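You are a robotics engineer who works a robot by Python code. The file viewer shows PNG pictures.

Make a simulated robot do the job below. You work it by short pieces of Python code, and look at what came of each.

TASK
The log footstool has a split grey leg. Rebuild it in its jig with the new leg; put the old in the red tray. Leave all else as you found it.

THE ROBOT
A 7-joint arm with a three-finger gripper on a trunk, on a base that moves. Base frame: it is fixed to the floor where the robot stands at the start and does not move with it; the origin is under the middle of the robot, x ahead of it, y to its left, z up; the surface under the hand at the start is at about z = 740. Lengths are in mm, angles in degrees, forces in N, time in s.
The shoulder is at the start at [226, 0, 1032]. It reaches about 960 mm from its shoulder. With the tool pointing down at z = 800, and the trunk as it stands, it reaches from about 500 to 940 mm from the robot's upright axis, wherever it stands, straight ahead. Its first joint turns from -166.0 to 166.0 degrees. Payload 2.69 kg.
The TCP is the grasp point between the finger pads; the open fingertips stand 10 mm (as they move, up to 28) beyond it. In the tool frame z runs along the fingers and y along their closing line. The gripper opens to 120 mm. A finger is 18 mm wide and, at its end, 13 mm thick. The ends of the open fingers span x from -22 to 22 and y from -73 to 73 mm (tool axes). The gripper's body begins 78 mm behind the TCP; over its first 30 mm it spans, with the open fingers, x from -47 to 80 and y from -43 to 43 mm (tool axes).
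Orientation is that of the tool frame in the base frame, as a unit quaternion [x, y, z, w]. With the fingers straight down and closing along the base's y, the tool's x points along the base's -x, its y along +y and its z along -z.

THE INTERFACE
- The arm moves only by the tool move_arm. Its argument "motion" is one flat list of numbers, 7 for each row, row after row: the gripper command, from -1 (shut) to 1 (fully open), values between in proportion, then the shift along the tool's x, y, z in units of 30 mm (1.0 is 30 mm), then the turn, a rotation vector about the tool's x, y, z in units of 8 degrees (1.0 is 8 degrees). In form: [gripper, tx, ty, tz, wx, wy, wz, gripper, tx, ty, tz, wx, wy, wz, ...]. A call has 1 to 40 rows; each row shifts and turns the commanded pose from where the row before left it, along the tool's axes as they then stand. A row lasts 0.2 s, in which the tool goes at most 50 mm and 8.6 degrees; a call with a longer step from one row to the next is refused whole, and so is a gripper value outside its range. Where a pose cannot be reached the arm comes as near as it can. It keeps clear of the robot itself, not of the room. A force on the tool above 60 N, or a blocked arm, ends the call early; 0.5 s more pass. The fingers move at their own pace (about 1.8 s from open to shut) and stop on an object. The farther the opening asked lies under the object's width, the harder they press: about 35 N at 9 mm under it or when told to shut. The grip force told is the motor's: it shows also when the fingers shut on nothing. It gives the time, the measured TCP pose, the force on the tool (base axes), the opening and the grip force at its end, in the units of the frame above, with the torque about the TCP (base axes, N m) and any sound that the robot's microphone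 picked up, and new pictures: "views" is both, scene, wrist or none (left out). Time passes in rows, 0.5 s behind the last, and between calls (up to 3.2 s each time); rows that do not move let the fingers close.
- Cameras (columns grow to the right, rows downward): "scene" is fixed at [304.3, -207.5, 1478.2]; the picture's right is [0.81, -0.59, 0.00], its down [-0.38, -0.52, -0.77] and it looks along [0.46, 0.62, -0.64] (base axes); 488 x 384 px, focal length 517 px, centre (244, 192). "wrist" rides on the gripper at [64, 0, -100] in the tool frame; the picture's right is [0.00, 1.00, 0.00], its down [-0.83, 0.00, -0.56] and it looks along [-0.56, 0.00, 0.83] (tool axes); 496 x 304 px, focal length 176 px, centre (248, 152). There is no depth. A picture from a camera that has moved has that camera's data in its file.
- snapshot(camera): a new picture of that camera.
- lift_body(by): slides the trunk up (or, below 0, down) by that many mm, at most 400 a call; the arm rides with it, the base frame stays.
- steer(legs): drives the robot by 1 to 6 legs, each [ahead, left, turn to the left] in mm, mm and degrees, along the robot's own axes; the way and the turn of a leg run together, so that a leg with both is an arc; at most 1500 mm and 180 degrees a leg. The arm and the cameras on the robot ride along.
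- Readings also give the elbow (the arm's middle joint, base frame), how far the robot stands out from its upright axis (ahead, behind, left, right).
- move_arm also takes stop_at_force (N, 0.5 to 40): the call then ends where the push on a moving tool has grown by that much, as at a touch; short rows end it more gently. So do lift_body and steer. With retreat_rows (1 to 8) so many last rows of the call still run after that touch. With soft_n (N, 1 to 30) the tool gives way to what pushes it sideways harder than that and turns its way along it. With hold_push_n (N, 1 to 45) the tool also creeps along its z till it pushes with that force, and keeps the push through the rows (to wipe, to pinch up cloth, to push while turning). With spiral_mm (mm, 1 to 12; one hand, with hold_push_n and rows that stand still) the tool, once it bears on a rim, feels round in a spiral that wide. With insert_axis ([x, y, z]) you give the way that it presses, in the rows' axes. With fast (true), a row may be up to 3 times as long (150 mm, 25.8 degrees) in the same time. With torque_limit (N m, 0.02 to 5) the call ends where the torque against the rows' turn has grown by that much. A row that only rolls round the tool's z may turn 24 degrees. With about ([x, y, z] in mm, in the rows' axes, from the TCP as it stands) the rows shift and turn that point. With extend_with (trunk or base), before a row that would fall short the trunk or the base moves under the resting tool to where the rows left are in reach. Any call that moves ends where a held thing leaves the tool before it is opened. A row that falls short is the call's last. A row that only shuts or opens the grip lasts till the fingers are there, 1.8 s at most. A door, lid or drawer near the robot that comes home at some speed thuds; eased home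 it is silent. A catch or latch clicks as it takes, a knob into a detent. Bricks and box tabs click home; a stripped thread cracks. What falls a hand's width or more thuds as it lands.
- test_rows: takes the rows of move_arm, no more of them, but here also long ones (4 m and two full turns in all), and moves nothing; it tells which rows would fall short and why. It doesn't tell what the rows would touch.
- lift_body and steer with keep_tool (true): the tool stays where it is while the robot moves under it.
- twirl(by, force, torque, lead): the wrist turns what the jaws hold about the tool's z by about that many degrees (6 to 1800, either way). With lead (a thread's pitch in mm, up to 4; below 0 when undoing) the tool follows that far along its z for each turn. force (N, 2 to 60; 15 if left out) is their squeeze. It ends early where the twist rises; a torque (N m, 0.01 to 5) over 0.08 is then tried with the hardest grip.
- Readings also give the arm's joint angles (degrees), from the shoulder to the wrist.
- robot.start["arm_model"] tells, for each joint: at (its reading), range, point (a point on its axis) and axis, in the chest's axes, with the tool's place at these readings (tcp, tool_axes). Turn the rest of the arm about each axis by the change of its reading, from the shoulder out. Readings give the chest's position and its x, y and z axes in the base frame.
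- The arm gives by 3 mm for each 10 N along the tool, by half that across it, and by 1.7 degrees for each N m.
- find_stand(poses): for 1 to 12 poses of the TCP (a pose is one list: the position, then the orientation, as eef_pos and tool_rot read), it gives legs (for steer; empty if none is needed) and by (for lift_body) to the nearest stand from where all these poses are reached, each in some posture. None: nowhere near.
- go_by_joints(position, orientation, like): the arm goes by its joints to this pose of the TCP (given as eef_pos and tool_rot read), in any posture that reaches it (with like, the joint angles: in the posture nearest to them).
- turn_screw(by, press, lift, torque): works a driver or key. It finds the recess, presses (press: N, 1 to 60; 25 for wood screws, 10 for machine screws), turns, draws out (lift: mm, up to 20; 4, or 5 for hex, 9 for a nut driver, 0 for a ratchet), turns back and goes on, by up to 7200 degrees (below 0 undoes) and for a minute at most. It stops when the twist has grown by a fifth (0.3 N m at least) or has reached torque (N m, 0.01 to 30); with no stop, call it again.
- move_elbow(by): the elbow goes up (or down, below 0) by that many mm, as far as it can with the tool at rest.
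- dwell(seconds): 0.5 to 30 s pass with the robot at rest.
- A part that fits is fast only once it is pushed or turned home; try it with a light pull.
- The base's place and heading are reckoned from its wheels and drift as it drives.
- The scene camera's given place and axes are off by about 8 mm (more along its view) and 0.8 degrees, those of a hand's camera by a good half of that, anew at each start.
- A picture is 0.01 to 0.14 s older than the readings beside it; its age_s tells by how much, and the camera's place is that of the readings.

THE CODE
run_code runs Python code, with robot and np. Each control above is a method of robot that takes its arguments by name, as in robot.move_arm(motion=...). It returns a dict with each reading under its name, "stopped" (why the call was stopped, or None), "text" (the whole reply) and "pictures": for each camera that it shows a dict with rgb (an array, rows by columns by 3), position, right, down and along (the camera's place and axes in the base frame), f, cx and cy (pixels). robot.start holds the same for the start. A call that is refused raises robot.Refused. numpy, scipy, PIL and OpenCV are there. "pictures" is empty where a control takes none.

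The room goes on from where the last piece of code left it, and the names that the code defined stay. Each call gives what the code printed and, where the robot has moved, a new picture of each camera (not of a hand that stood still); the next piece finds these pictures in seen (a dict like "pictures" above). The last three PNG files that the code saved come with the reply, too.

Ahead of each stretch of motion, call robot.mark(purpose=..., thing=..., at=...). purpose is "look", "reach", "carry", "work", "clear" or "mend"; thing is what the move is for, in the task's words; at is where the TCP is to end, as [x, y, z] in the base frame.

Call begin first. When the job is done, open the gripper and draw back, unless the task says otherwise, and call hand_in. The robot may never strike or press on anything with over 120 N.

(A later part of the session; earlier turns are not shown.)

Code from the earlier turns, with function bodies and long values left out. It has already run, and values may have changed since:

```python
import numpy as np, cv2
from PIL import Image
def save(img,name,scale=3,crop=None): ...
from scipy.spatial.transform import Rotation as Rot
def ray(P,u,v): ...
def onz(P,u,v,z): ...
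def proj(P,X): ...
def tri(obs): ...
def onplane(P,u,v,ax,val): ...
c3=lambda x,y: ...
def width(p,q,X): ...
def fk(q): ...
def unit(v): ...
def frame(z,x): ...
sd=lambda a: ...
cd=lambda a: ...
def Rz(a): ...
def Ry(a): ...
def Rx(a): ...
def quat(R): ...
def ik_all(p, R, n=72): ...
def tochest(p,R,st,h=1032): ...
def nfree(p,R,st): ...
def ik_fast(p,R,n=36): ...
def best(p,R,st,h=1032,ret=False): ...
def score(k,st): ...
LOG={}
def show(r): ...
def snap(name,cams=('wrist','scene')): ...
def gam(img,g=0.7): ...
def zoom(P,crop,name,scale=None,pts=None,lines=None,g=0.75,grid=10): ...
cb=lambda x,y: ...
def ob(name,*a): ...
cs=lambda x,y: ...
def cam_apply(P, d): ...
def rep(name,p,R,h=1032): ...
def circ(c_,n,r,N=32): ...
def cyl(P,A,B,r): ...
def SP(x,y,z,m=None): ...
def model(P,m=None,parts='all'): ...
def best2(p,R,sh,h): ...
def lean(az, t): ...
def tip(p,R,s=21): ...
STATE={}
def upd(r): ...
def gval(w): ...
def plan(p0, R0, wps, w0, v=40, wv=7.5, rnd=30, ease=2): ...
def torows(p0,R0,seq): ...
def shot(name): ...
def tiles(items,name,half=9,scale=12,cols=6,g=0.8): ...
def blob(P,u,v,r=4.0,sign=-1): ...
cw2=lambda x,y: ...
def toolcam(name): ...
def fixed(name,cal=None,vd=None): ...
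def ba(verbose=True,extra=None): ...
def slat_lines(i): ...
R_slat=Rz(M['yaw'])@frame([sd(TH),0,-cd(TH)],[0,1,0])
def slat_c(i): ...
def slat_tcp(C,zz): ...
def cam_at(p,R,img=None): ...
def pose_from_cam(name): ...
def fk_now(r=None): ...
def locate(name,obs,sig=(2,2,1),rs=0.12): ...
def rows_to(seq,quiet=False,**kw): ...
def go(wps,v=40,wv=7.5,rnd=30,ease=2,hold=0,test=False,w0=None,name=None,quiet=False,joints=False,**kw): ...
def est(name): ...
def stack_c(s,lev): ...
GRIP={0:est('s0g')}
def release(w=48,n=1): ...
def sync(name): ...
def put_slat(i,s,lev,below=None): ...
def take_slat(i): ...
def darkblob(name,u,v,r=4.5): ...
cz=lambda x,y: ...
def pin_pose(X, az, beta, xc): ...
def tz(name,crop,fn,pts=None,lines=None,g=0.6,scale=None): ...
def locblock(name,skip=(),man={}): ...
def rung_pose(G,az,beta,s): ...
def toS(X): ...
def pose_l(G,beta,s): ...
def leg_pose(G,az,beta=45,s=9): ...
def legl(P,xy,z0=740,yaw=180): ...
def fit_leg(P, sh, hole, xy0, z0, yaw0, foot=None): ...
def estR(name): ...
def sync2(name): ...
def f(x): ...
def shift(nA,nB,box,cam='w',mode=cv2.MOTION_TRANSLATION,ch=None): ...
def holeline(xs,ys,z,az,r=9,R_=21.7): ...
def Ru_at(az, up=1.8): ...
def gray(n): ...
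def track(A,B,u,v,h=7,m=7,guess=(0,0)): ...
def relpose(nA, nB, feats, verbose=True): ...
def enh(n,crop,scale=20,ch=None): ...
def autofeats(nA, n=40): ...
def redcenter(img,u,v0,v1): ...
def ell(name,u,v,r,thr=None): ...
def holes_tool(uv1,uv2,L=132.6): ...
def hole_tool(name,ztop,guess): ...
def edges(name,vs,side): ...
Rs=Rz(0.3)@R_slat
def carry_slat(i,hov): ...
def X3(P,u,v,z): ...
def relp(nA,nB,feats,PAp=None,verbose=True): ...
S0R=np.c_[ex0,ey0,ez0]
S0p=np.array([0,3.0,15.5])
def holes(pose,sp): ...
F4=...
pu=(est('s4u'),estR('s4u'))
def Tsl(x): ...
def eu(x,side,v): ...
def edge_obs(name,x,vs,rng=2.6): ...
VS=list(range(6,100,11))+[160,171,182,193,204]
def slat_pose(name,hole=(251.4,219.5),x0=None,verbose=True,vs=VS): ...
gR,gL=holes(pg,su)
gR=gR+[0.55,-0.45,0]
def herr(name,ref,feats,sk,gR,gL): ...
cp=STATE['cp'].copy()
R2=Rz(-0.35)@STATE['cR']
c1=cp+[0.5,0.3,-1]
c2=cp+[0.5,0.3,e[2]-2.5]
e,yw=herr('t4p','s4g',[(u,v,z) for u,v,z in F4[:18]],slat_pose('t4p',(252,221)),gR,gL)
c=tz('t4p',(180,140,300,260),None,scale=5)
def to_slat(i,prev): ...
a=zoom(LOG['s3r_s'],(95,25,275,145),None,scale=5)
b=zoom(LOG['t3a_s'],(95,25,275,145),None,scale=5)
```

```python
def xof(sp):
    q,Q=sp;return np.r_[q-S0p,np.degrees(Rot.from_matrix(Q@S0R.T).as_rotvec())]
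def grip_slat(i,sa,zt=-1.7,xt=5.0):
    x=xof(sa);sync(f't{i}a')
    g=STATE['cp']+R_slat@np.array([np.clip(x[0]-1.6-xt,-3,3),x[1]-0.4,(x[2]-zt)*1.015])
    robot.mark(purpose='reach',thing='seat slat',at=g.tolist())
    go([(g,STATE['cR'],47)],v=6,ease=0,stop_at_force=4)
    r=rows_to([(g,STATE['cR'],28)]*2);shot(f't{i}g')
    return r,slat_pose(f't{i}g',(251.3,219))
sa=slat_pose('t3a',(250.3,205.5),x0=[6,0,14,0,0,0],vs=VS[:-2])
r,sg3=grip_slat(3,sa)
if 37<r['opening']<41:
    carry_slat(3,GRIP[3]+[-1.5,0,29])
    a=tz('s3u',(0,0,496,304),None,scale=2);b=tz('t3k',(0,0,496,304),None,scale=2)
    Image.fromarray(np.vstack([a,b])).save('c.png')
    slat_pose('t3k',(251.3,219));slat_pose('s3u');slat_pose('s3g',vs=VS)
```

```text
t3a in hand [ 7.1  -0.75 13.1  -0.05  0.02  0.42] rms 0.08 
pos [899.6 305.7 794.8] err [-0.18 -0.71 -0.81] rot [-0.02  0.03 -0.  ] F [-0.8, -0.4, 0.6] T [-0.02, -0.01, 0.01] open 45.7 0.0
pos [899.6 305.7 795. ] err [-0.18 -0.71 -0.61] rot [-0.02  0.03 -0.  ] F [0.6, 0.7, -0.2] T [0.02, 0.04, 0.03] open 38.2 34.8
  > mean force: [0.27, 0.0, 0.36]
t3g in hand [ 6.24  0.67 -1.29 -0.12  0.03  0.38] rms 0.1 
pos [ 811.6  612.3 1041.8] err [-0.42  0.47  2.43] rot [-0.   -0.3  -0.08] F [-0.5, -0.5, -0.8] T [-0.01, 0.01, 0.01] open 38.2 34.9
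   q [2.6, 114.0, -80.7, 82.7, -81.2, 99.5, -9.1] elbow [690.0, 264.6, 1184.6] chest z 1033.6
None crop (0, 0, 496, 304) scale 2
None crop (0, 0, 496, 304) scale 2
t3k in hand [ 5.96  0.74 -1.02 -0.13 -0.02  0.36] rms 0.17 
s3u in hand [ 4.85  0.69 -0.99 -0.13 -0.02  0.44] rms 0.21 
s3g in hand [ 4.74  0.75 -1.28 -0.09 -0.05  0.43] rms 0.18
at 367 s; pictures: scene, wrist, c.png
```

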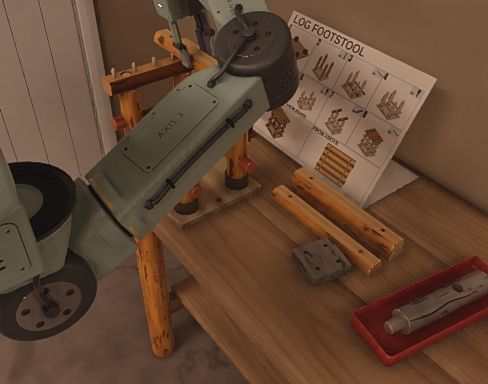

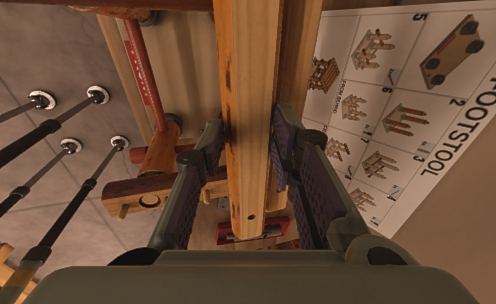

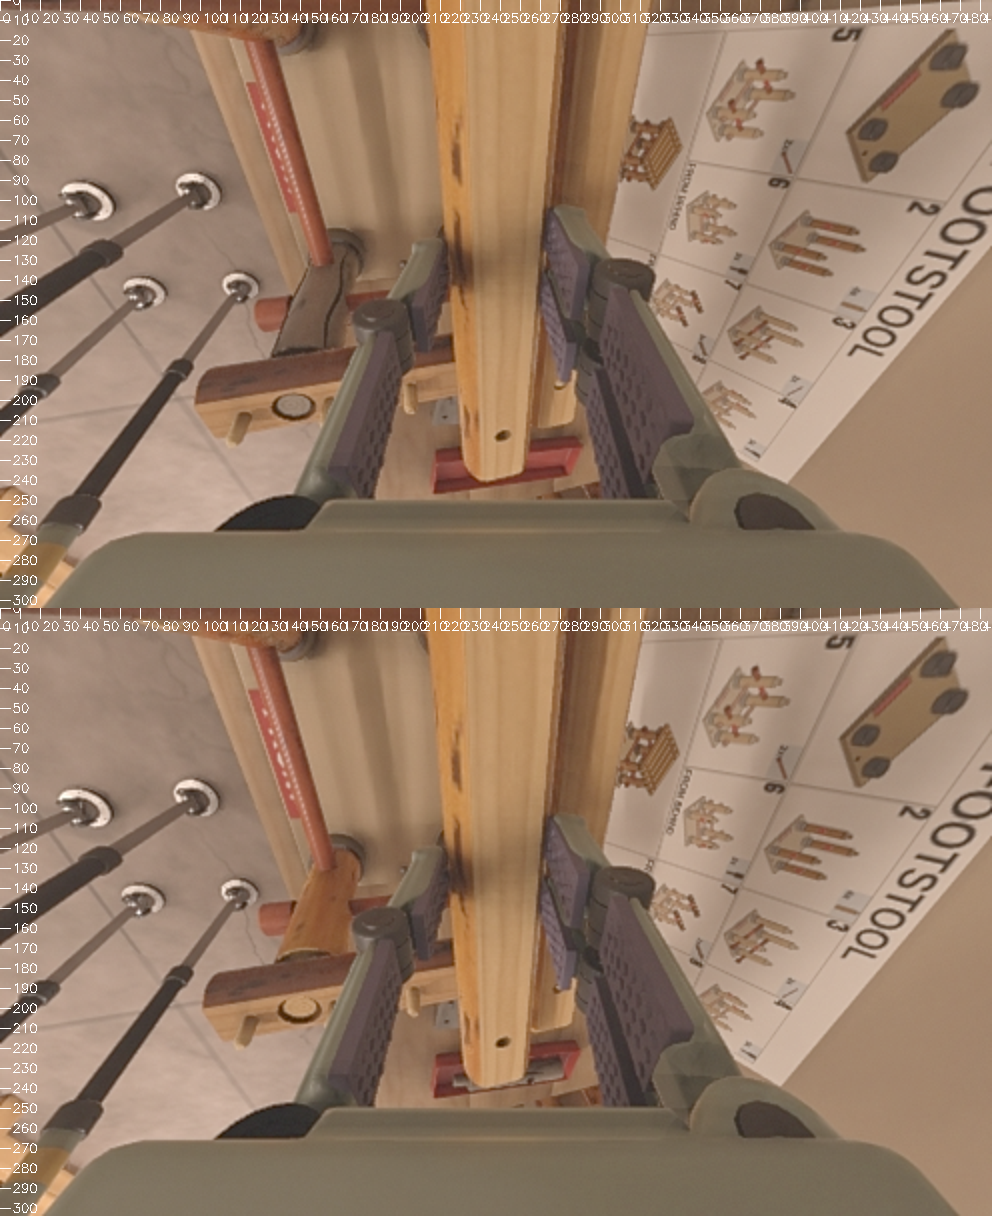

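```python
PA4=cam_at(*pu);W4=[(X3(PA4,u,v,z),z) for u,v,z in F4 if z!=824]
PA3=cam_at(est('s3u'),estR('s3u'))
W4+=[(X3(PA3,u,v,z),z) for u,v,z in [(120,143,30),(90,183,300),(22,193,300),(52,127,300),(385,163,'sh'),(425,152,'sh'),(393,79,'sh'),(368,133,'sh'),(397,193,'sh'),(368,200,'sh'),(468,50,'sh'),(438,70,'sh'),(135,157,864),(135,60,756),(143,95,756)]]
def feats_for(ref,right=325):
    P=cam_at(est(ref),estR(ref));out=[]
    for X,z in W4:
        u,v=proj(P,X)
        if not(13<u<483 and 13<v<236): continue
        lo=197 if v<105 else 183 if v<145 else 165-(v-160)*0.33
        hi=right if v<125 else max(right,332+(v-130)*0.45)
        if lo<u<hi: continue
        out.append((u,v,z))
    return out
def target(i,right=325):
    F=feats_for(f's{i}u',right);pg=relp(f's{i}u',f's{i}g',F,verbose=False);su=slat_pose(f's{i}u');sg=slat_pose(f's{i}g')
    a,b=holes(pg,su),holes(pg,sg);print(len(F),'g',a,b,'u',holes((est(f's{i}u'),estR(f's{i}u')),su))
    return F,(a[0]+b[0])/2,(a[1]+b[1])/2
F3,gR,gL=target(3)
gR=gR+[0.25,-0.2,0];gL=gL+[-0.75,0.6,0]
sk=slat_pose('t3k');relp('s3u','t3k',F3)
e,yw=herr('t3k','s3u',F3,sk,gR,gL)
```

```text
s3u in hand [ 4.85  0.69 -0.99 -0.13 -0.02  0.44] rms 0.21 
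s3g in hand [ 4.74  0.75 -1.28 -0.09 -0.05  0.43] rms 0.18 
34 g [array([822.91, 517.03, 976.44]), array([819.26, 718.8 , 977.25])] [array([822.89, 516.91, 976.8 ]), array([819.23, 718.68, 977.49])] u [array([ 823.76,  516.37, 1003.47]), array([ 820.01,  718.13, 1004.29])]
t3k in hand [ 5.96  0.74 -1.02 -0.13 -0.02  0.36] rms 0.17 
t3k 34 corr [ 0.3  -0.29 -0.45 -0.17  0.12 -0.06] sig [0.17 0.2  0.14 0.04 0.02 0.03] res [0.1, -0.0, 0.1, 0.0, -0.1, -0.1, 0.2, 0.0, -0.1, -0.1, -0.1, 0.5, -0.0, 0.0, 0.1, 0.1, -0.0, -0.2, 0.1, 0.0, 0.6, 4.2, -0.4, 1.3, -0.3, 0.2, 0.1, -0.0, -0.0, -0.2, 0.1, -0.1, 0.0, -0.1, 0.0, -0.4, 0.0, -0.5, 0.0, -0.0, -0.1, 0.0, -0.0, 0.1, -0.2, 0.1, -0.0, -0.1, -0.1, -0.0, 0.0, -0.1, 0.0, -0.0, 0.0, -0.1, 0.0, -0.1, 0.2, 0.1, 0.1, 0.1, -0.1, 0.0, -0.5, 0.1, -0.3, 0.2]
t3k need R [  1.51  -1.12 -31.93] L [  0.47  -0.32 -30.84] yaw 0.29
at 367 s; pictures: none, as the robot has not moved
```

```python
def seat_slat(i,F,sk,gR,gL,e,yw):
    robot.mark(purpose='carry',thing='seat slat',at=(STATE['p']+e).tolist())
    cp=STATE['cp'].copy();R1=Rz(yw*0.8)@STATE['cR']
    r=rows_to([(cp+[e[0],e[1],(e[2]+23.5)/2],R1,28),(cp+[e[0],e[1],e[2]+23.5],R1,28)]);shot(f't{i}k2')
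    e,yw=herr(f't{i}k2',f's{i}u',F,sk,gR,gL)
    if np.hypot(*e[:2])>2.5 or abs(yw)>0.9: print('too far off');return None
    cp=STATE['cp'].copy();R2=Rz(yw*0.6)@STATE['cR']
    c1=cp+[e[0]*.85,e[1]*.85,-1];c2=cp+[e[0]*.85,e[1]*.85,e[2]-2.2]
    robot.mark(purpose='work',thing='seat slat',at=c2.tolist())
    r=rows_to([(c1,R2,28)]+[(c1+(c2-c1)*t,R2,28) for t in np.linspace(0,1,9)[1:]],stop_at_force=8);shot(f't{i}p')
    Fg=feats_for(f's{i}g',RIGHT[i]);pg=relp(f's{i}u',f's{i}g',F,verbose=False)
    pk=relp(f's{i}g',f't{i}p',Fg,PAp=pg,verbose=False);kR,kL=holes(pk,slat_pose(f't{i}p'));print('left over R',gR-kR,'L',gL-kL)
    a=tz(f's{i}g',(190,150,310,250),None,scale=5);c=tz(f't{i}p',(190,150,310,250),None,scale=5)
    Image.fromarray(np.hstack([a,c])).save('c.png')
    return r
RIGHT={3:335,2:380,1:430,0:480}
r=seat_slat(3,F3,sk,gR,gL,e,yw)
```

```text
pos [ 811.9  612.6 1033.4] err [-1.11  1.49  1.91] rot [-0.   -0.3  -0.32] F [0.3, -0.3, -1.8] T [0.01, 0.04, 0.01] open 38.2 34.4
t3k2 need R [  0.72  -1.13 -22.77] L [ -0.15  -0.33 -22.2 ] yaw 0.25
pos [ 812.   610.1 1010.9] err [-1.26 -0.39  4.1 ] rot [-0.05 -0.13 -0.06] F [-0.4, 0.9, 6.5] T [-0.06, 0.1, -0.06] open 38.2 34.8
t3p in hand [ 5.72  0.8  -1.35 -0.02 -0.    0.32] rms 0.17 
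left over R [-0.33 -0.13 -0.56] L [0.38 0.71 0.21]
None crop (190, 150, 310, 250) scale 5
None crop (190, 150, 310, 250) scale 5
at 370 s; pictures: scene, wrist, c.png
```

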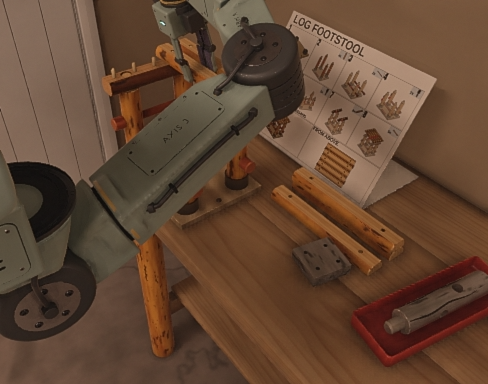

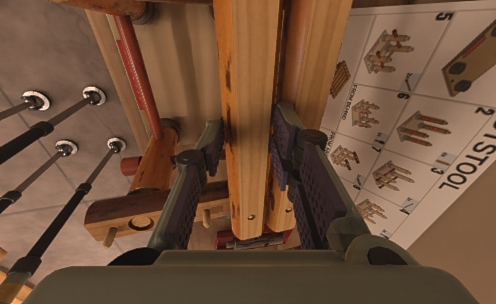

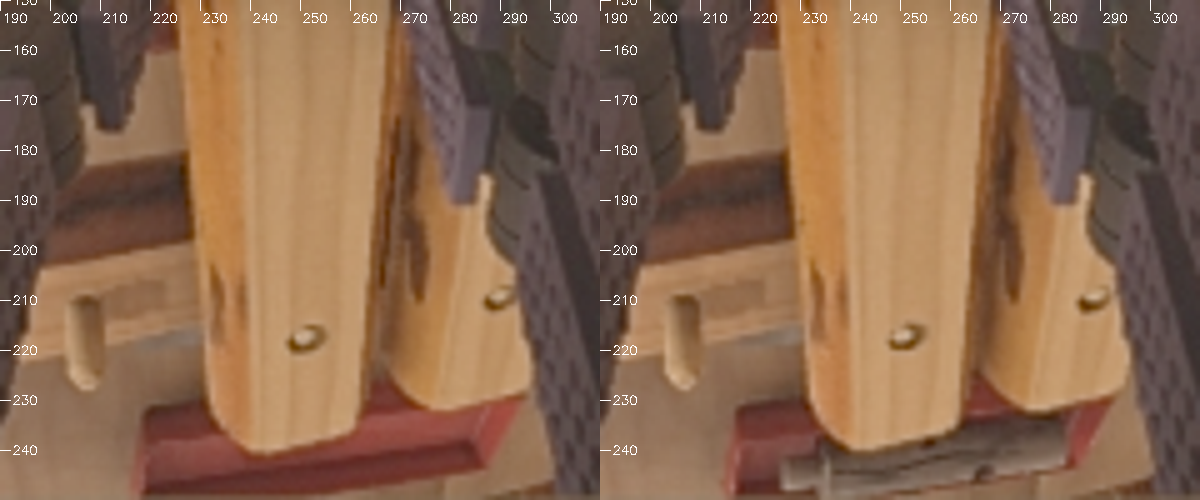

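```python
def to_slat(i,prev):
    p=STATE['cp'].copy()+(STATE['p']-STATE['cp'])*np.array([0.8,0,0.8])+[-1.0,0,0];R=STATE['cR'];zt=R_slat[:,2]
    robot.mark(purpose='clear',thing='seat slat',at=(p-zt*45).tolist())
    r=rows_to([(p,R,44)]);shot(f't{prev}r')
    P=est(f's{i}r')
    robot.mark(purpose='reach',thing='seat slat',at=P.tolist())
    r=go([(p-zt*45,None,44),(np.array([(p[0]+P[0])/2,400,1055]),Rs,47),(np.array([P[0]-30,P[1]+10,950]),Rs,47),(P-zt*55,Rs,47),(P-zt*17,Rs,47)],rnd=30,v=38,name=f't{i}a',joints=True,hold=1)
    print(est(f't{i}a')-(P-zt*17),np.degrees(Rot.from_matrix(estR(f't{i}a')@R_slat.T).as_rotvec()))
def check_stool(i):
    a=zoom(LOG[f's{i}r_s'],(95,25,275,145),None,scale=4);b=zoom(LOG[f't{i}a_s'],(95,25,275,145),None,scale=4)
    Image.fromarray(np.hstack([a,b])).save('c.png')
    for nm,box in {'Rfront':(152,104,185,140),'slatR':(225,80,270,112),'slatL':(160,36,204,66),'Lfront':(102,62,128,95)}.items():
        print(nm,shift(f's{i}r',f't{i}a',box,cam='s'))
to_slat(2,3);check_stool(2)
sa=slat_pose('t2a',(251,205.5),x0=[6,0,14,0,0,0],vs=VS[:-2],verbose=2)
```

```text
pos [ 809.9  609.4 1009.9] err [-1.35 -1.09 -0.18] rot [-0.05 -0.13 -0.06] F [0.2, -0.1, 0.0] T [-0.02, 0.04, 0.01] open 44.1 0.1
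pos [895.1 303.6 790.2] err [-0.1  -1.66 -0.86] rot [ 0.04 -0.3  -0.4 ] F [-0.1, 0.6, 0.9] T [0.04, 0.0, -0.03] open 46.9 0.1
   q [47.3, 89.3, -91.2, 108.3, -103.4, 82.1, -28.9] elbow [637.4, 5.4, 1024.1] chest z 1031.2
[ 0.18 -0.21  0.42] [ 0.06 -0.24  0.11]
None crop (95, 25, 275, 145) scale 4
None crop (95, 25, 275, 145) scale 4
Rfront [0.45 0.1  0.98]
slatR [0.55 0.04 0.99]
slatL [-0.11  0.25  0.99]
Lfront [-0.55 -0.12  0.99]
t2a in hand [ 4.78  0.3  13.63  0.01 -0.03  0.38] rms 0.13 [0.1, 0.0, 0.1, 0.1, -0.1, -0.0, -0.4, -0.0, 0.2, 0.0, 0.0, 0.1, -0.2, -0.0, 0.0, -0.1, -0.0, -0.0, 0.3, 0.1, -0.0, -0.1, 0.1, -0.1]
at 375 s; pictures: scene, wrist, c.png
```

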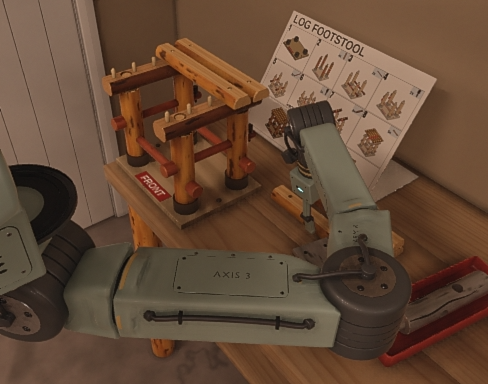

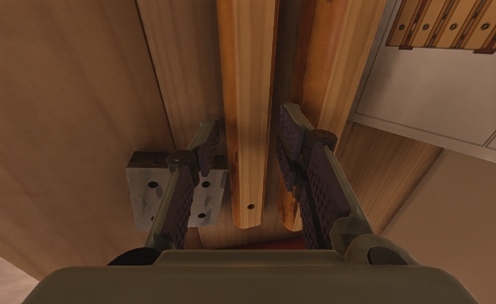

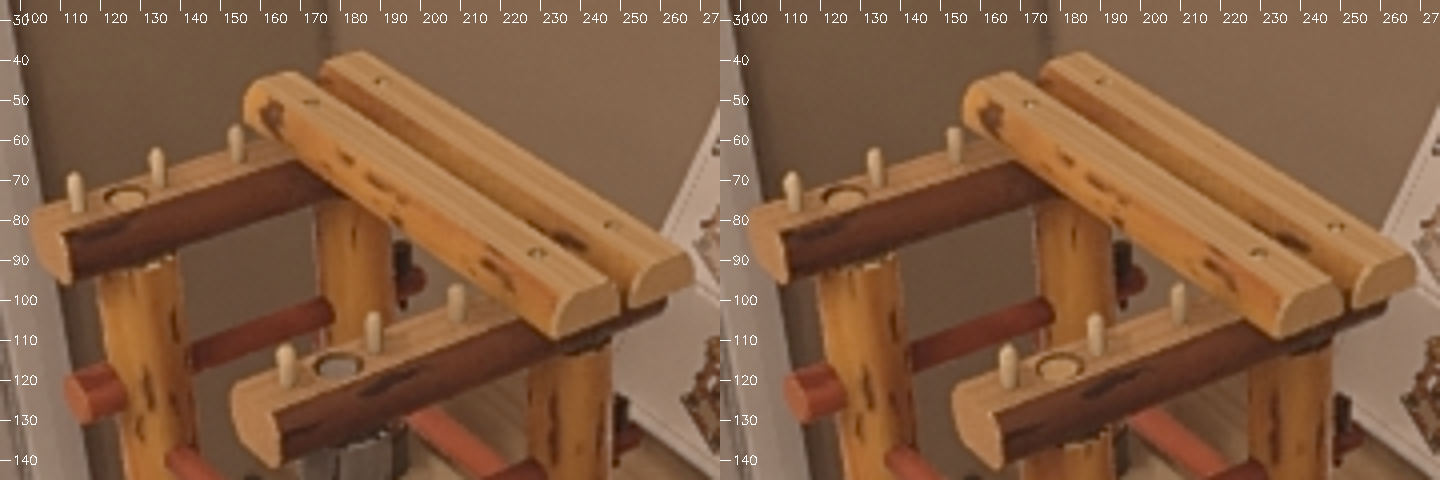

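```python
SC=fixed('S')
def bshift(i):
    out=[]
    for box,(u,v) in (((152,104,185,140),(168,118)),((102,62,128,95),(114,76))):
        s=shift(f's{i}r',f't{i}a',box,cam='s');out.append(onz(SC,u+s[0],v+s[1],975)-onz(SC,u,v,975))
    return out
r,sg2=grip_slat(2,sa,zt=-1.6,xt=4.0)
if 37<r['opening']<41:
    F2,gR,gL=target(2,RIGHT[2]);dR,dL=bshift(2);print(dR,dL);gR=gR+dR;gL=gL+dL
    carry_slat(2,GRIP[2]+[-1,-1,28])
    sk=slat_pose('t2k');relp('s2u','t2k',F2)
    e,yw=herr('t2k','s2u',F2,sk,gR,gL)
```

```text
pos [898.2 303.4 776.6] err [-0.83 -0.91  0.14] rot [ 0.04 -0.3  -0.4 ] F [0.1, -0.2, 0.2] T [0.0, -0.02, -0.01] open 46.9 0.0
pos [898.3 303.5 776.7] err [-0.73 -0.81  0.24] rot [-0.08 -0.38 -0.09] F [0.5, 0.0, 0.9] T [-0.02, -0.05, 0.01] open 38.3 33.7
  > mean force: [0.09, -0.05, 0.1]
t2g in hand [ 4.96  0.7  -0.31 -0.05 -0.02  0.37] rms 0.11 
s2u in hand [ 4.01  0.75 -1.86 -0.13 -0.07  0.43] rms 0.25 
s2g in hand [ 4.    0.83 -2.08 -0.05 -0.08  0.39] rms 0.27 
27 g [array([776.97, 517.32, 977.72]), array([773.14, 719.09, 978.08])] [array([777.02, 517.3 , 978.  ]), array([773.07, 719.06, 978.27])] u [array([778.31, 517.21, 998.88]), array([774.64, 718.97, 999.79])]
[ 0.49 -0.76  0.  ] [-0.68  1.1   0.  ]
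pos [ 765.8  611.9 1038.2] err [-1.85 -0.2  -0.13] rot [-0.06 -0.22 -0.25] F [0.2, 0.2, -2.4] T [-0.05, -0.03, 0.04] open 38.3 33.1
   q [4.0, 116.3, -80.2, 90.4, -77.6, 98.3, -2.2] elbow [684.6, 257.3, 1198.8] chest z 1031.8
t2k in hand [ 4.8   0.72 -0.19 -0.11 -0.05  0.39] rms 0.2 
t2k 27 corr [-0.65  0.83  1.28 -0.08  0.03  0.06] sig [0.26 0.3  0.22 0.05 0.02 0.04] res [0.1, 0.0, -0.1, -0.1, 0.3, -0.0, -0.1, -0.1, -1.8, 2.2, 0.2, 0.2, 0.1, -0.0, -0.4, 0.0, -0.5, -0.1, 0.1, 0.0, 0.1, -0.1, 0.1, -0.1, -0.0, -0.5, 0.0, -0.1, -0.1, 0.1, -0.0, 0.1, -0.1, 0.1, 0.0, -0.1, -0.1, -0.1, 0.1, 0.0, 0.1, -0.1, -0.0, -0.1, -0.1, -0.2, 0.2, 0.2, -0.6, 0.4, 0.3, 0.1, 0.3, 0.0]
t2k need R [  2.82  -1.   -27.87] L [  1.16   0.85 -27.23] yaw 0.47
at 381 s; pictures: scene, wrist
```

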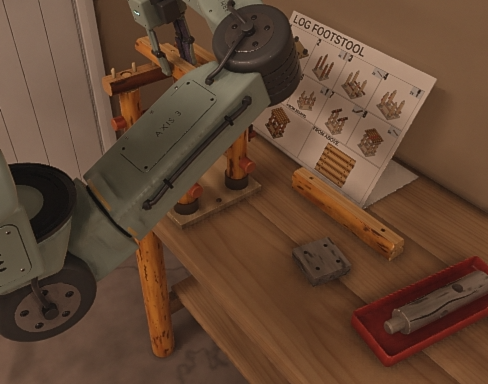

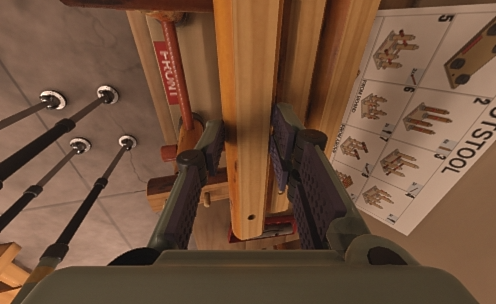

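```python
r=seat_slat(2,F2,sk,gR,gL,e,yw)
```

```text
pos [ 769.4  612.  1034.3] err [-0.24 -0.02  0.02] rot [-0.04 -0.3  -0.14] F [0.1, -1.4, -0.4] T [0.02, -0.02, -0.03] open 38.3 33.2
t2k2 need R [ -1.39  -0.96 -22.89] L [ -1.32   0.93 -22.57] yaw -0.02
pos [ 768.5  612.6 1011.2] err [0.01 0.59 1.85] rot [ 0.44 -0.45 -0.07] F [-1.4, 0.4, 4.4] T [0.19, -0.13, 0.07] open 37.9 32.4
t2p in hand [ 3.69  0.9   0.26  0.   -0.12  0.54] rms 0.26 
left over R [ 0.21 -0.14  0.38] L [ 0.25  1.75 -0.99]
None crop (190, 150, 310, 250) scale 5
None crop (190, 150, 310, 250) scale 5
at 384 s; pictures: scene, wrist, c.png
```

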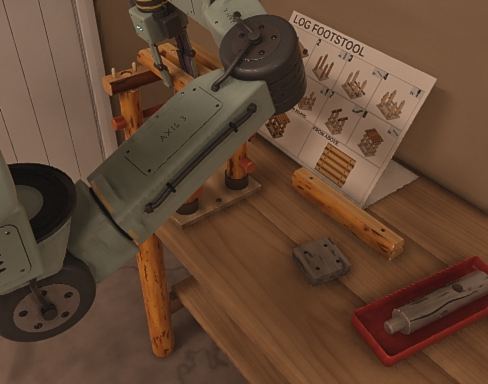

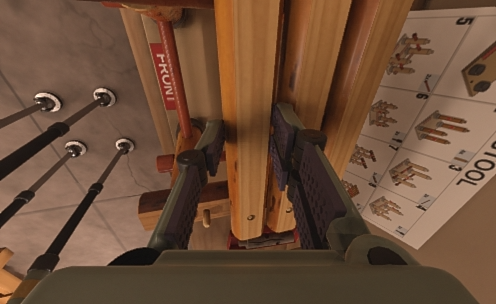

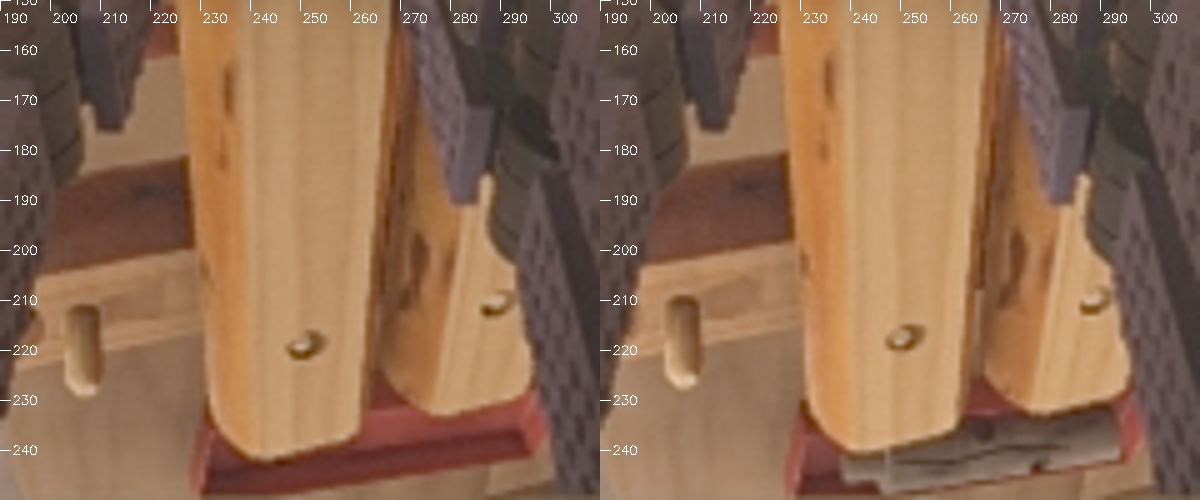

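```python
to_slat(1,2);check_stool(1)
sa=slat_pose('t1a',(251,206),x0=[4,0,14,0,0,0],vs=VS[:-2],verbose=2)
print(shift('s1r','t1a',(136,48,165,72),cam='s'),shift('s1r','t1a',(200,95,232,120),cam='s'))
```

```text
pos [ 767.2  612.7 1011. ] err [-0.3   0.69  0.17] rot [ 0.02 -0.22  0.04] F [-0.7, -0.1, -0.7] T [0.01, -0.03, -0.01] open 44.0 0.1
pos [955.4 306.5 810.8] err [-0.28 -0.92  0.05] rot [ 0.06 -0.22  0.09] F [-0.2, -0.5, 0.2] T [-0.01, -0.01, -0.04] open 46.2 0.0
   q [41.2, 91.2, -90.2, 94.8, -100.3, 81.1, -36.6] elbow [658.0, 33.1, 1040.3] chest z 1033.4
[0.49 0.04 0.54] [-0.02 -0.25  0.49]
None crop (95, 25, 275, 145) scale 4
None crop (95, 25, 275, 145) scale 4
Rfront [-0.05 -0.51  0.98]
slatR [ 0.63 -0.08  0.98]
slatL [0.38 0.02 1.  ]
Lfront [-0.6  -0.39  0.99]
t1a in hand [ 4.07  0.09 14.72 -0.03 -0.01  0.71] rms 0.17 [0.2, 0.1, 0.0, 0.0, -0.1, -0.0, 0.1, -0.1, 0.0, 0.1, -0.2, 0.1, -0.1, -0.0, -0.0, -0.0, -0.0, -0.1, -0.4, 0.1, -0.1, -0.2, 0.5, -0.1]
[ 0.02 -0.16  0.99] [ 0.55 -0.46  1.  ]
at 388 s; pictures: scene, wrist, c.png
```

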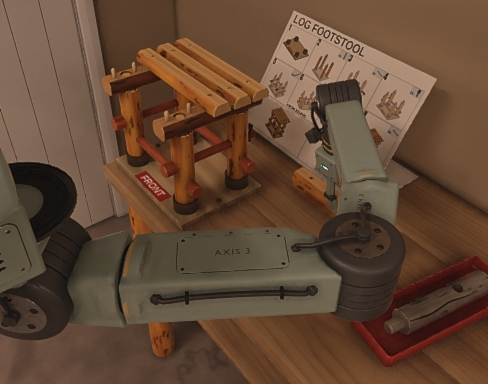

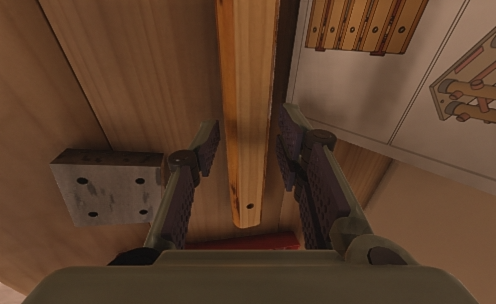

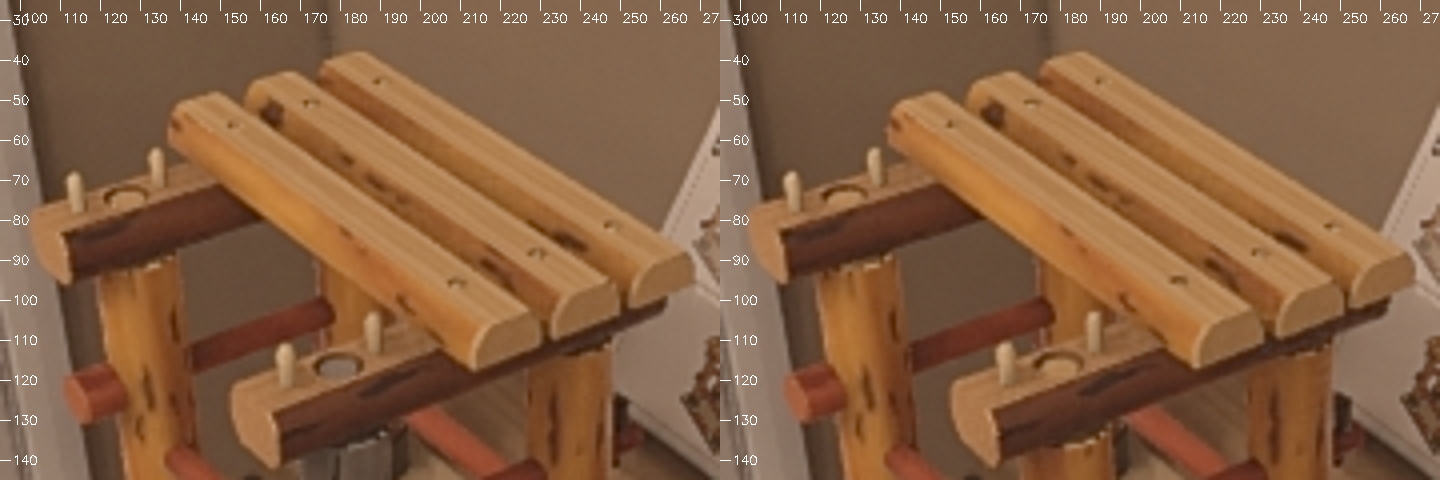

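```python
r,sg1=grip_slat(1,sa,zt=-2.0,xt=3.5)
if 37<r['opening']<41:
    F1,gR,gL=target(1,RIGHT[1]);dR,dL=bshift(1);print(dR,dL);gR=gR+dR*.8;gL=gL+dL*.8
    carry_slat(1,GRIP[1]+[1,0.5,28])
    sk=slat_pose('t1k');relp('s1u','t1k',F1)
    e,yw=herr('t1k','s1u',F1,sk,gR,gL)
    a=tz('s1u',(0,0,496,304),None,scale=2);b=tz('t1k',(0,0,496,304),None,scale=2)
    for u,v,z in F1: cv2.circle(a,(int(u*2),int(v*2)),4,(0,255,0),1)
    Image.fromarray(np.vstack([a,b])).save('c.png')
```

```text
pos [959.4 305.2 794.4] err [-0.59 -1.31 -0.36] rot [ 0.06 -0.22  0.09] F [-0.5, -0.9, -0.8] T [0.0, -0.02, 0.01] open 46.2 0.0
pos [960.  305.  793.6] err [ 0.01 -1.51 -1.16] rot [-0.18 -0.3   0.06] F [0.5, 0.5, -0.1] T [-0.01, -0.02, 0.02] open 38.9 33.8
  > mean force: [0.09, -0.07, 0.0]
t1g in hand [ 4.71  0.75 -1.08 -0.1  -0.01  0.49] rms 0.29 
s1u in hand [ 2.97  0.8  -2.28 -0.13 -0.03  0.4 ] rms 0.32 
s1g in hand [ 2.62  0.84 -2.52 -0.12 -0.05  0.39] rms 0.31 
16 g [array([728.7 , 514.01, 976.96]), array([725.02, 715.77, 978.26])] [array([728.7 , 513.65, 977.23]), array([724.99, 715.41, 978.47])] u [array([ 729.89,  513.97, 1001.91]), array([ 726.26,  715.74, 1002.86])]
[0.8  1.54 0.  ] [-0.25  2.21  0.  ]
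pos [ 721.4  613.7 1035.2] err [-0.81  1.79 -2.52] rot [-0.1  -0.22  0.07] F [-0.2, 0.4, -0.8] T [0.0, 0.02, 0.02] open 38.9 34.0
   q [4.0, 115.9, -77.4, 97.0, -76.8, 99.6, 4.6] elbow [681.8, 258.7, 1196.2] chest z 1032.9
t1k in hand [ 4.35  0.83 -0.81 -0.12 -0.03  0.54] rms 0.3 
t1k 16 corr [-0.34  0.57  1.08 -0.09 -0.08 -0.04] sig [0.39 0.41 0.26 0.06 0.03 0.04] res [0.1, -0.1, -0.1, 0.0, 0.1, 0.2, 0.0, 0.0, -0.0, 0.1, -0.1, 0.0, -0.0, 0.0, 0.0, 0.1, -0.1, -0.0, 0.0, -0.1, 0.1, -0.1, -0.1, -0.1, -0.1, -0.1, 0.0, -0.0, -0.0, -0.0, 0.0, 0.0]
t1k need R [ -1.26  -3.1  -26.64] L [ -2.13  -2.56 -25.05] yaw 0.25
None crop (0, 0, 496, 304) scale 2
None crop (0, 0, 496, 304) scale 2
at 395 s; pictures: scene, wrist, c.png
```

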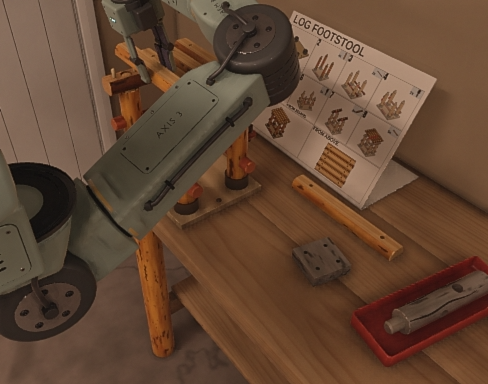

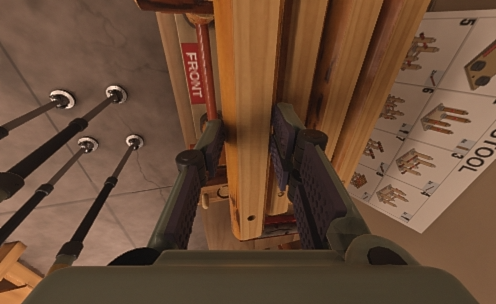

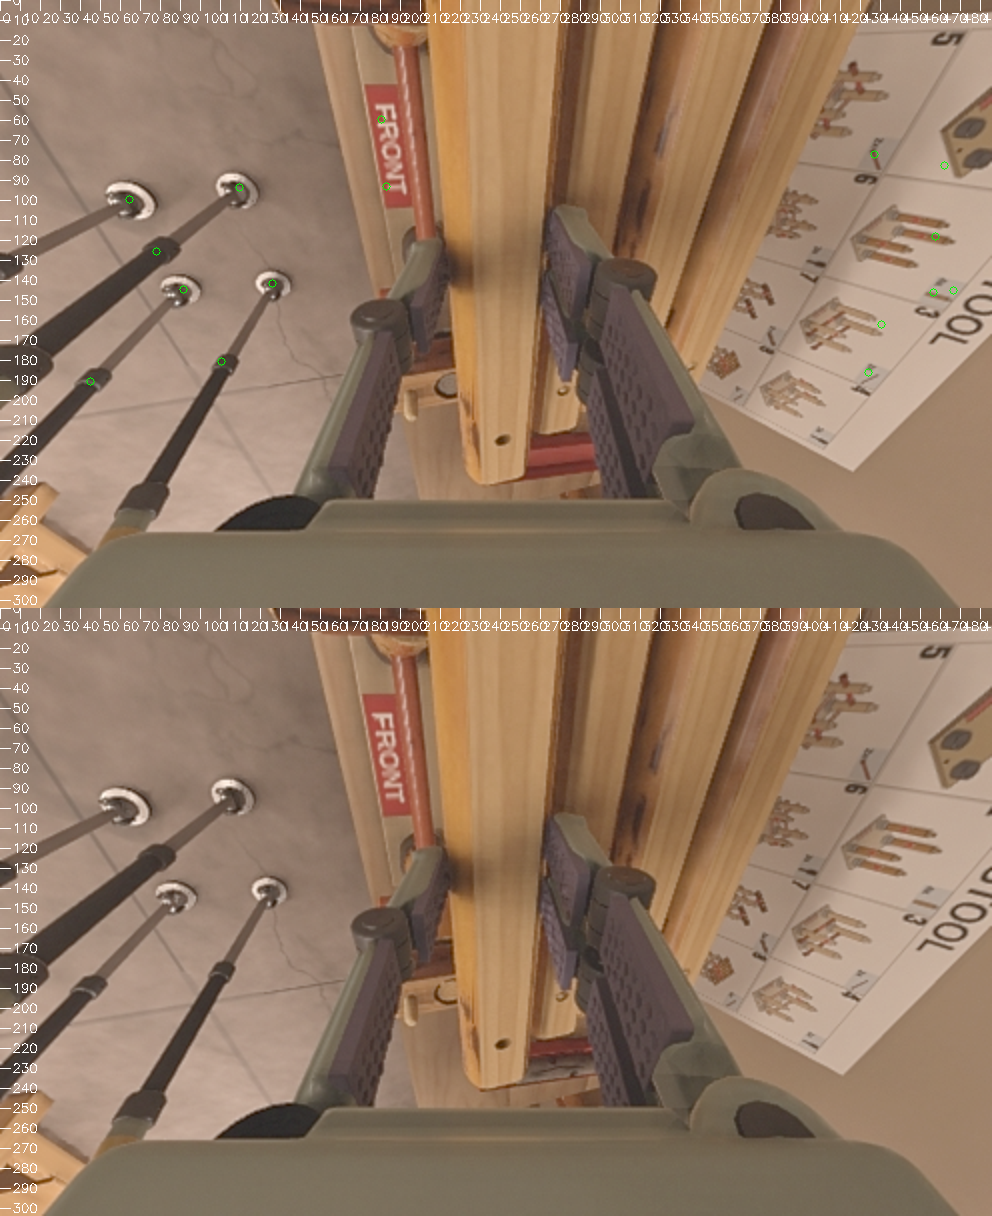

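```python
pk=relp('s1u','t1k',F1,verbose=False);PA=cam_at(est('s1u'),estR('s1u'));PB=cam_at(*pk);A,B=gray('s1u'),gray('t1k')
for u,v,z in [(205,203,984),(281,195,993),(222,193,973),(280,214,993)]:
    X=onz(PA,u,v,z);t=track(A,B,u,v,h=6,m=4,guess=proj(PB,X)-[u,v]);print(np.round(t,2),X,onz(PB,t[2],t[3],z)-X)
a=tz('s1u',(190,160,310,250),None,scale=6);b=tz('t1k',(190,160,310,250),None,scale=6)
Image.fromarray(np.hstack([a,b])).save('c.png')
```

```text
[205.   203.   205.3  201.85   0.97] [682.79 509.56 984.  ] [1.1  1.12 0.  ]
[281.   195.   280.48 194.04   0.84] [775.56 510.56 993.  ] [1.88 0.39 0.  ]
[222.   193.   221.4  192.2    0.89] [704.22 510.08 973.  ] [0.38 0.87 0.  ]
[280.   214.   279.6  212.39   0.99] [779.06 472.53 993.  ] [2.13 0.8  0.  ]
None crop (190, 160, 310, 250) scale 6
None crop (190, 160, 310, 250) scale 6
at 395 s; pictures: c.png
```

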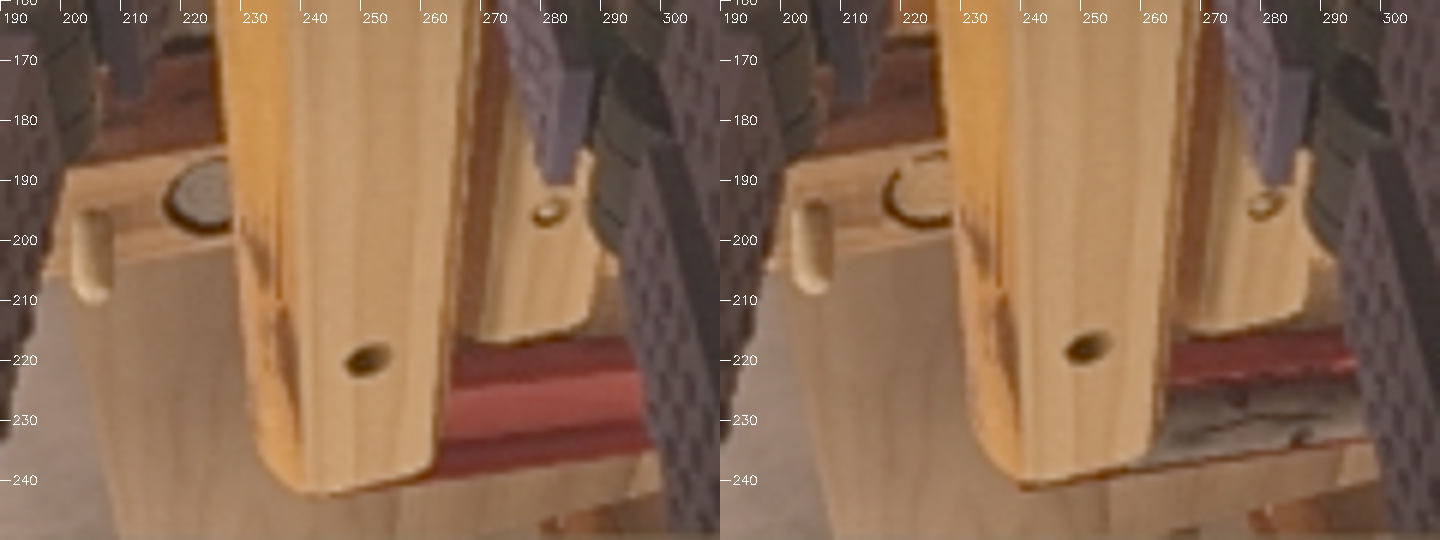

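```python
gR=gR+[0.4,-0.2,0];gL=gL+[0.3,-0.3,0]
e,yw=herr('t1k','s1u',F1,sk,gR,gL)
r=seat_slat(1,F1,sk,gR,gL,e,yw)
```

```text
t1k need R [ -0.86  -3.3  -26.64] L [ -1.83  -2.86 -25.05] yaw 0.27
pos [ 719.9  609.9 1033. ] err [-0.96  1.07 -2.37] rot [-0.1  -0.22 -0.15] F [0.1, 0.1, -1.6] T [0.02, 0.03, -0.01] open 38.9 33.3
t1k2 need R [  1.26   0.25 -24.02] L [  0.41   0.69 -22.66] yaw 0.24
pos [ 719.6  609.9 1009.3] err [-1.97  0.67 -0.53] rot [-0.03 -0.29 -0.21] F [2.0, 1.1, 3.6] T [-0.05, 0.0, -0.03] open 38.9 34.0
t1p in hand [ 4.    0.84 -1.27 -0.12 -0.05  0.52] rms 0.33 
left over R [ 0.32  1.4  -0.58] L [-0.23  1.85  0.44]
None crop (190, 150, 310, 250) scale 5
None crop (190, 150, 310, 250) scale 5
at 398 s; pictures: scene, wrist, c.png
```

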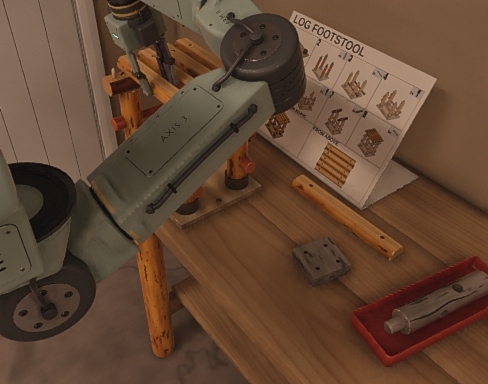

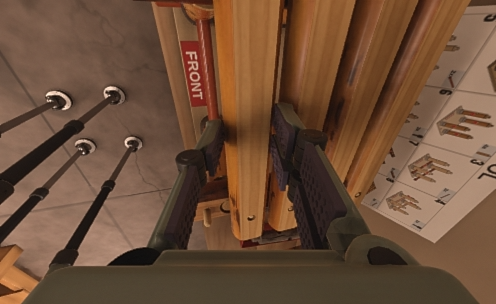

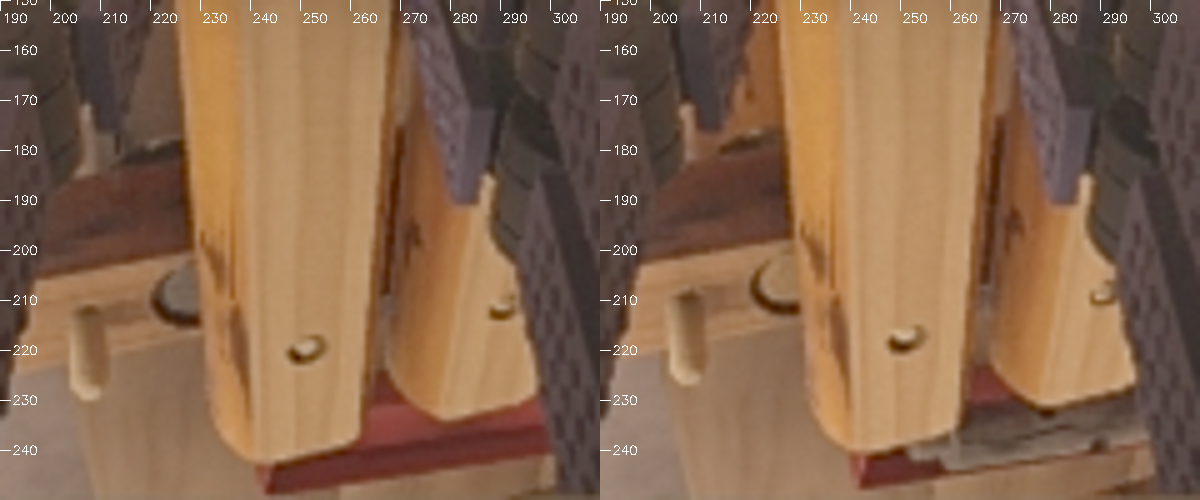

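```python
def to_slat(i,prev,d):
    p=STATE['cp'].copy()+d;R=STATE['cR'];zt=R_slat[:,2]
    robot.mark(purpose='clear',thing='seat slat',at=(p-zt*45).tolist())
    r=rows_to([(p,R,44)]);shot(f't{prev}r')
    P=est(f's{i}r')
    robot.mark(purpose='reach',thing='seat slat',at=P.tolist())
    r=go([(p-zt*45,None,44),(np.array([(p[0]+P[0])/2,400,1055]),Rs,47),(np.array([P[0]-30,P[1]+10,950]),Rs,47),(P-zt*55,Rs,47),(P-zt*17,Rs,47)],rnd=30,v=38,name=f't{i}a',joints=True,hold=1)
    print(est(f't{i}a')-(P-zt*17),np.degrees(Rot.from_matrix(estR(f't{i}a')@R_slat.T).as_rotvec()))
to_slat(0,1,np.array([-0.4,0,1.3]));check_stool(0)
sa=slat_pose('t0a',(251,205),x0=[5,0,14,0,0,0],vs=VS[:-2],verbose=2)
print(shift('s0r','t0a',(116,54,146,80),cam='s'),shift('s0r','t0a',(180,102,212,127),cam='s'))
```

```text
pos [ 719.7  609.8 1008.9] err [-1.47  0.57 -2.23] rot [-0.03 -0.29 -0.21] F [0.8, -0.3, 1.0] T [0.01, -0.01, 0.04] open 43.9 0.2
pos [956.7 305.2 790.1] err [-0.37 -0.48 -1.84] rot [-0.   -0.3  -0.08] F [-0.3, 0.3, -1.5] T [0.01, 0.0, -0.02] open 46.1 0.1
   q [41.4, 86.6, -89.8, 94.9, -104.7, 81.9, -36.6] elbow [658.3, 32.9, 1017.0] chest z 1039.4
[-0.97 -0.22 -0.95] [-0.04 -0.3   0.28]
None crop (95, 25, 275, 145) scale 4
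None crop (95, 25, 275, 145) scale 4
Rfront [-0.01 -0.37  0.99]
slatR [ 0.63 -0.1   0.98]
slatL [0.39 0.04 1.  ]
Lfront [-0.44 -0.27  0.99]
t0a in hand [ 5.45  1.67 14.02 -0.02 -0.    0.04] rms 0.11 [-0.0, -0.0, -0.1, -0.1, -0.0, 0.1, -0.0, 0.0, -0.0, -0.1, 0.1, -0.0, -0.0, 0.1, 0.2, 0.1, 0.3, -0.1, -0.1, 0.1, -0.1, -0.2, -0.1, -0.1]
[-0.2  -0.08  0.99] [0.32 0.01 1.  ]
at 403 s; pictures: scene, wrist, c.png
```

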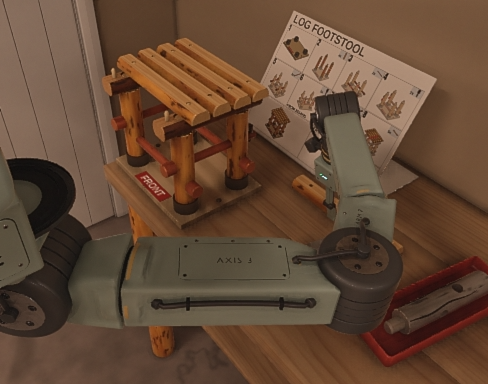

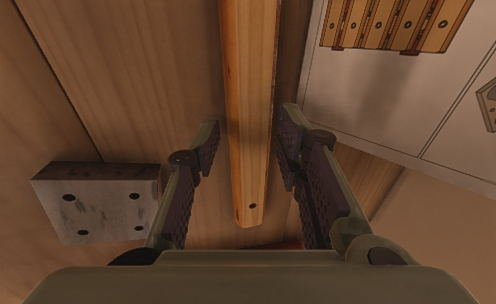

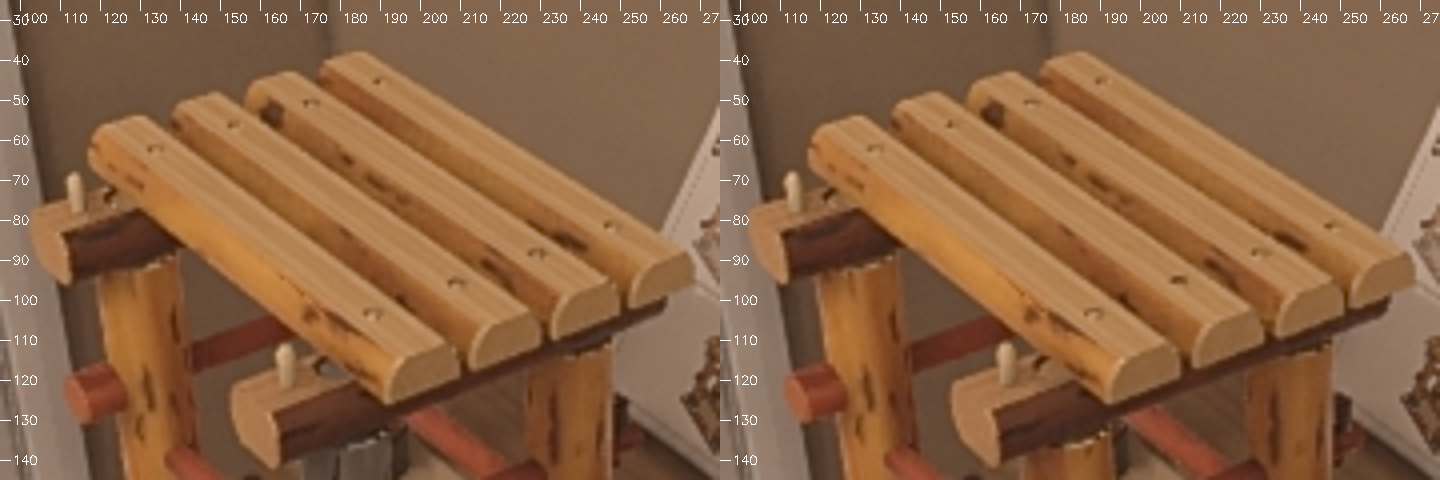

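```python
r,sg0=grip_slat(0,sa,zt=-2.2,xt=4.5)
if 37<r['opening']<41:
    PA1=cam_at(est('s1u'),estR('s1u'))
    W4+=[(X3(PA1,u,v,z),z) for u,v,z in [(425,45,'sh'),(400,112,'sh'),(410,160,'sh'),(395,198,'sh'),(432,125,'sh'),(410,218,'sh'),(378,150,'sh'),(360,180,'sh'),(405,135,'sh'),(383,175,'sh'),(190,48,756),(200,100,756),(72,250,600)]]
    RIGHT[0]=445
    F0,gR,gL=target(0,RIGHT[0]);dR,dL=bshift(0);print(dR,dL);gR=gR+dR*.8;gL=gL+dL*.8
    carry_slat(0,GRIP[0]+[0.5,0,30])
    sk=slat_pose('t0k');relp('s0u','t0k',F0)
    e,yw=herr('t0k','s0u',F0,sk,gR,gL)
    a=tz('s0u',(0,0,496,304),None,scale=2);b=tz('t0k',(0,0,496,304),None,scale=2)
    for u,v,z in F0: cv2.circle(a,(int(u*2),int(v*2)),4,(0,255,0),1)
    Image.fromarray(np.vstack([a,b])).save('c.png')
```

```text
pos [960.9 304.1 775.2] err [-0.42 -0.82 -0.13] rot [-0.   -0.3  -0.08] F [-0.2, 0.4, -0.5] T [0.03, 0.01, 0.0] open 46.1 0.1
pos [961.  304.1 775.1] err [-0.32 -0.82 -0.23] rot [-0.   -0.3  -0.08] F [0.2, -0.5, 0.2] T [0.0, -0.02, 0.0] open 38.5 34.0
  > mean force: [-0.15, 0.01, -0.15]
t0g in hand [ 5.26  0.69 -0.73 -0.11  0.04  0.13] rms 0.14 
s0u in hand [ 5.01  0.67 -2.62 -0.16  0.07  0.35] rms 0.22 
s0g in hand [ 4.83  0.74 -2.84 -0.05  0.05  0.3 ] rms 0.2 
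13 g [array([683.26, 515.14, 977.91]), array([679.16, 716.9 , 978.8 ])] [array([683.33, 514.95, 978.18]), array([679.08, 716.71, 978.98])] u [array([ 685.14,  515.53, 1001.09]), array([ 681.07,  717.29, 1002.01])]
[0.62 1.09 0.  ] [-0.21  1.56  0.  ]
pos [ 677.8  611.7 1037.9] err [ 1.28  0.64 -1.31] rot [-0.   -0.3  -0.08] F [-0.8, 0.6, 0.0] T [-0.02, -0.01, -0.02] open 38.5 33.8
   q [3.1, 115.1, -74.5, 103.0, -75.9, 101.5, 12.1] elbow [686.5, 261.0, 1198.6] chest z 1039.4
t0k in hand [ 6.8   0.76 -1.83 -0.15 -0.01  0.01] rms 0.35 
t0k 13 corr [ 0.07 -0.29  1.19 -0.03  0.02 -0.04] sig [1.17 0.69 0.48 0.09 0.06 0.07] res [4.0, 0.3, -0.1, 0.0, 0.0, 0.2, -0.1, 0.1, -0.1, 0.2, -0.1, 0.3, 0.0, -0.1, 0.0, -0.1, 0.2, -0.2, -0.3, -0.0, -0.0, 0.1, 4.2, -0.7, -0.3, -0.1]
t0k need R [ -3.33  -2.15 -29.55] L [ -3.06  -1.75 -28.48] yaw -0.08
None crop (0, 0, 496, 304) scale 2
None crop (0, 0, 496, 304) scale 2
at 410 s; pictures: scene, wrist, c.png
```

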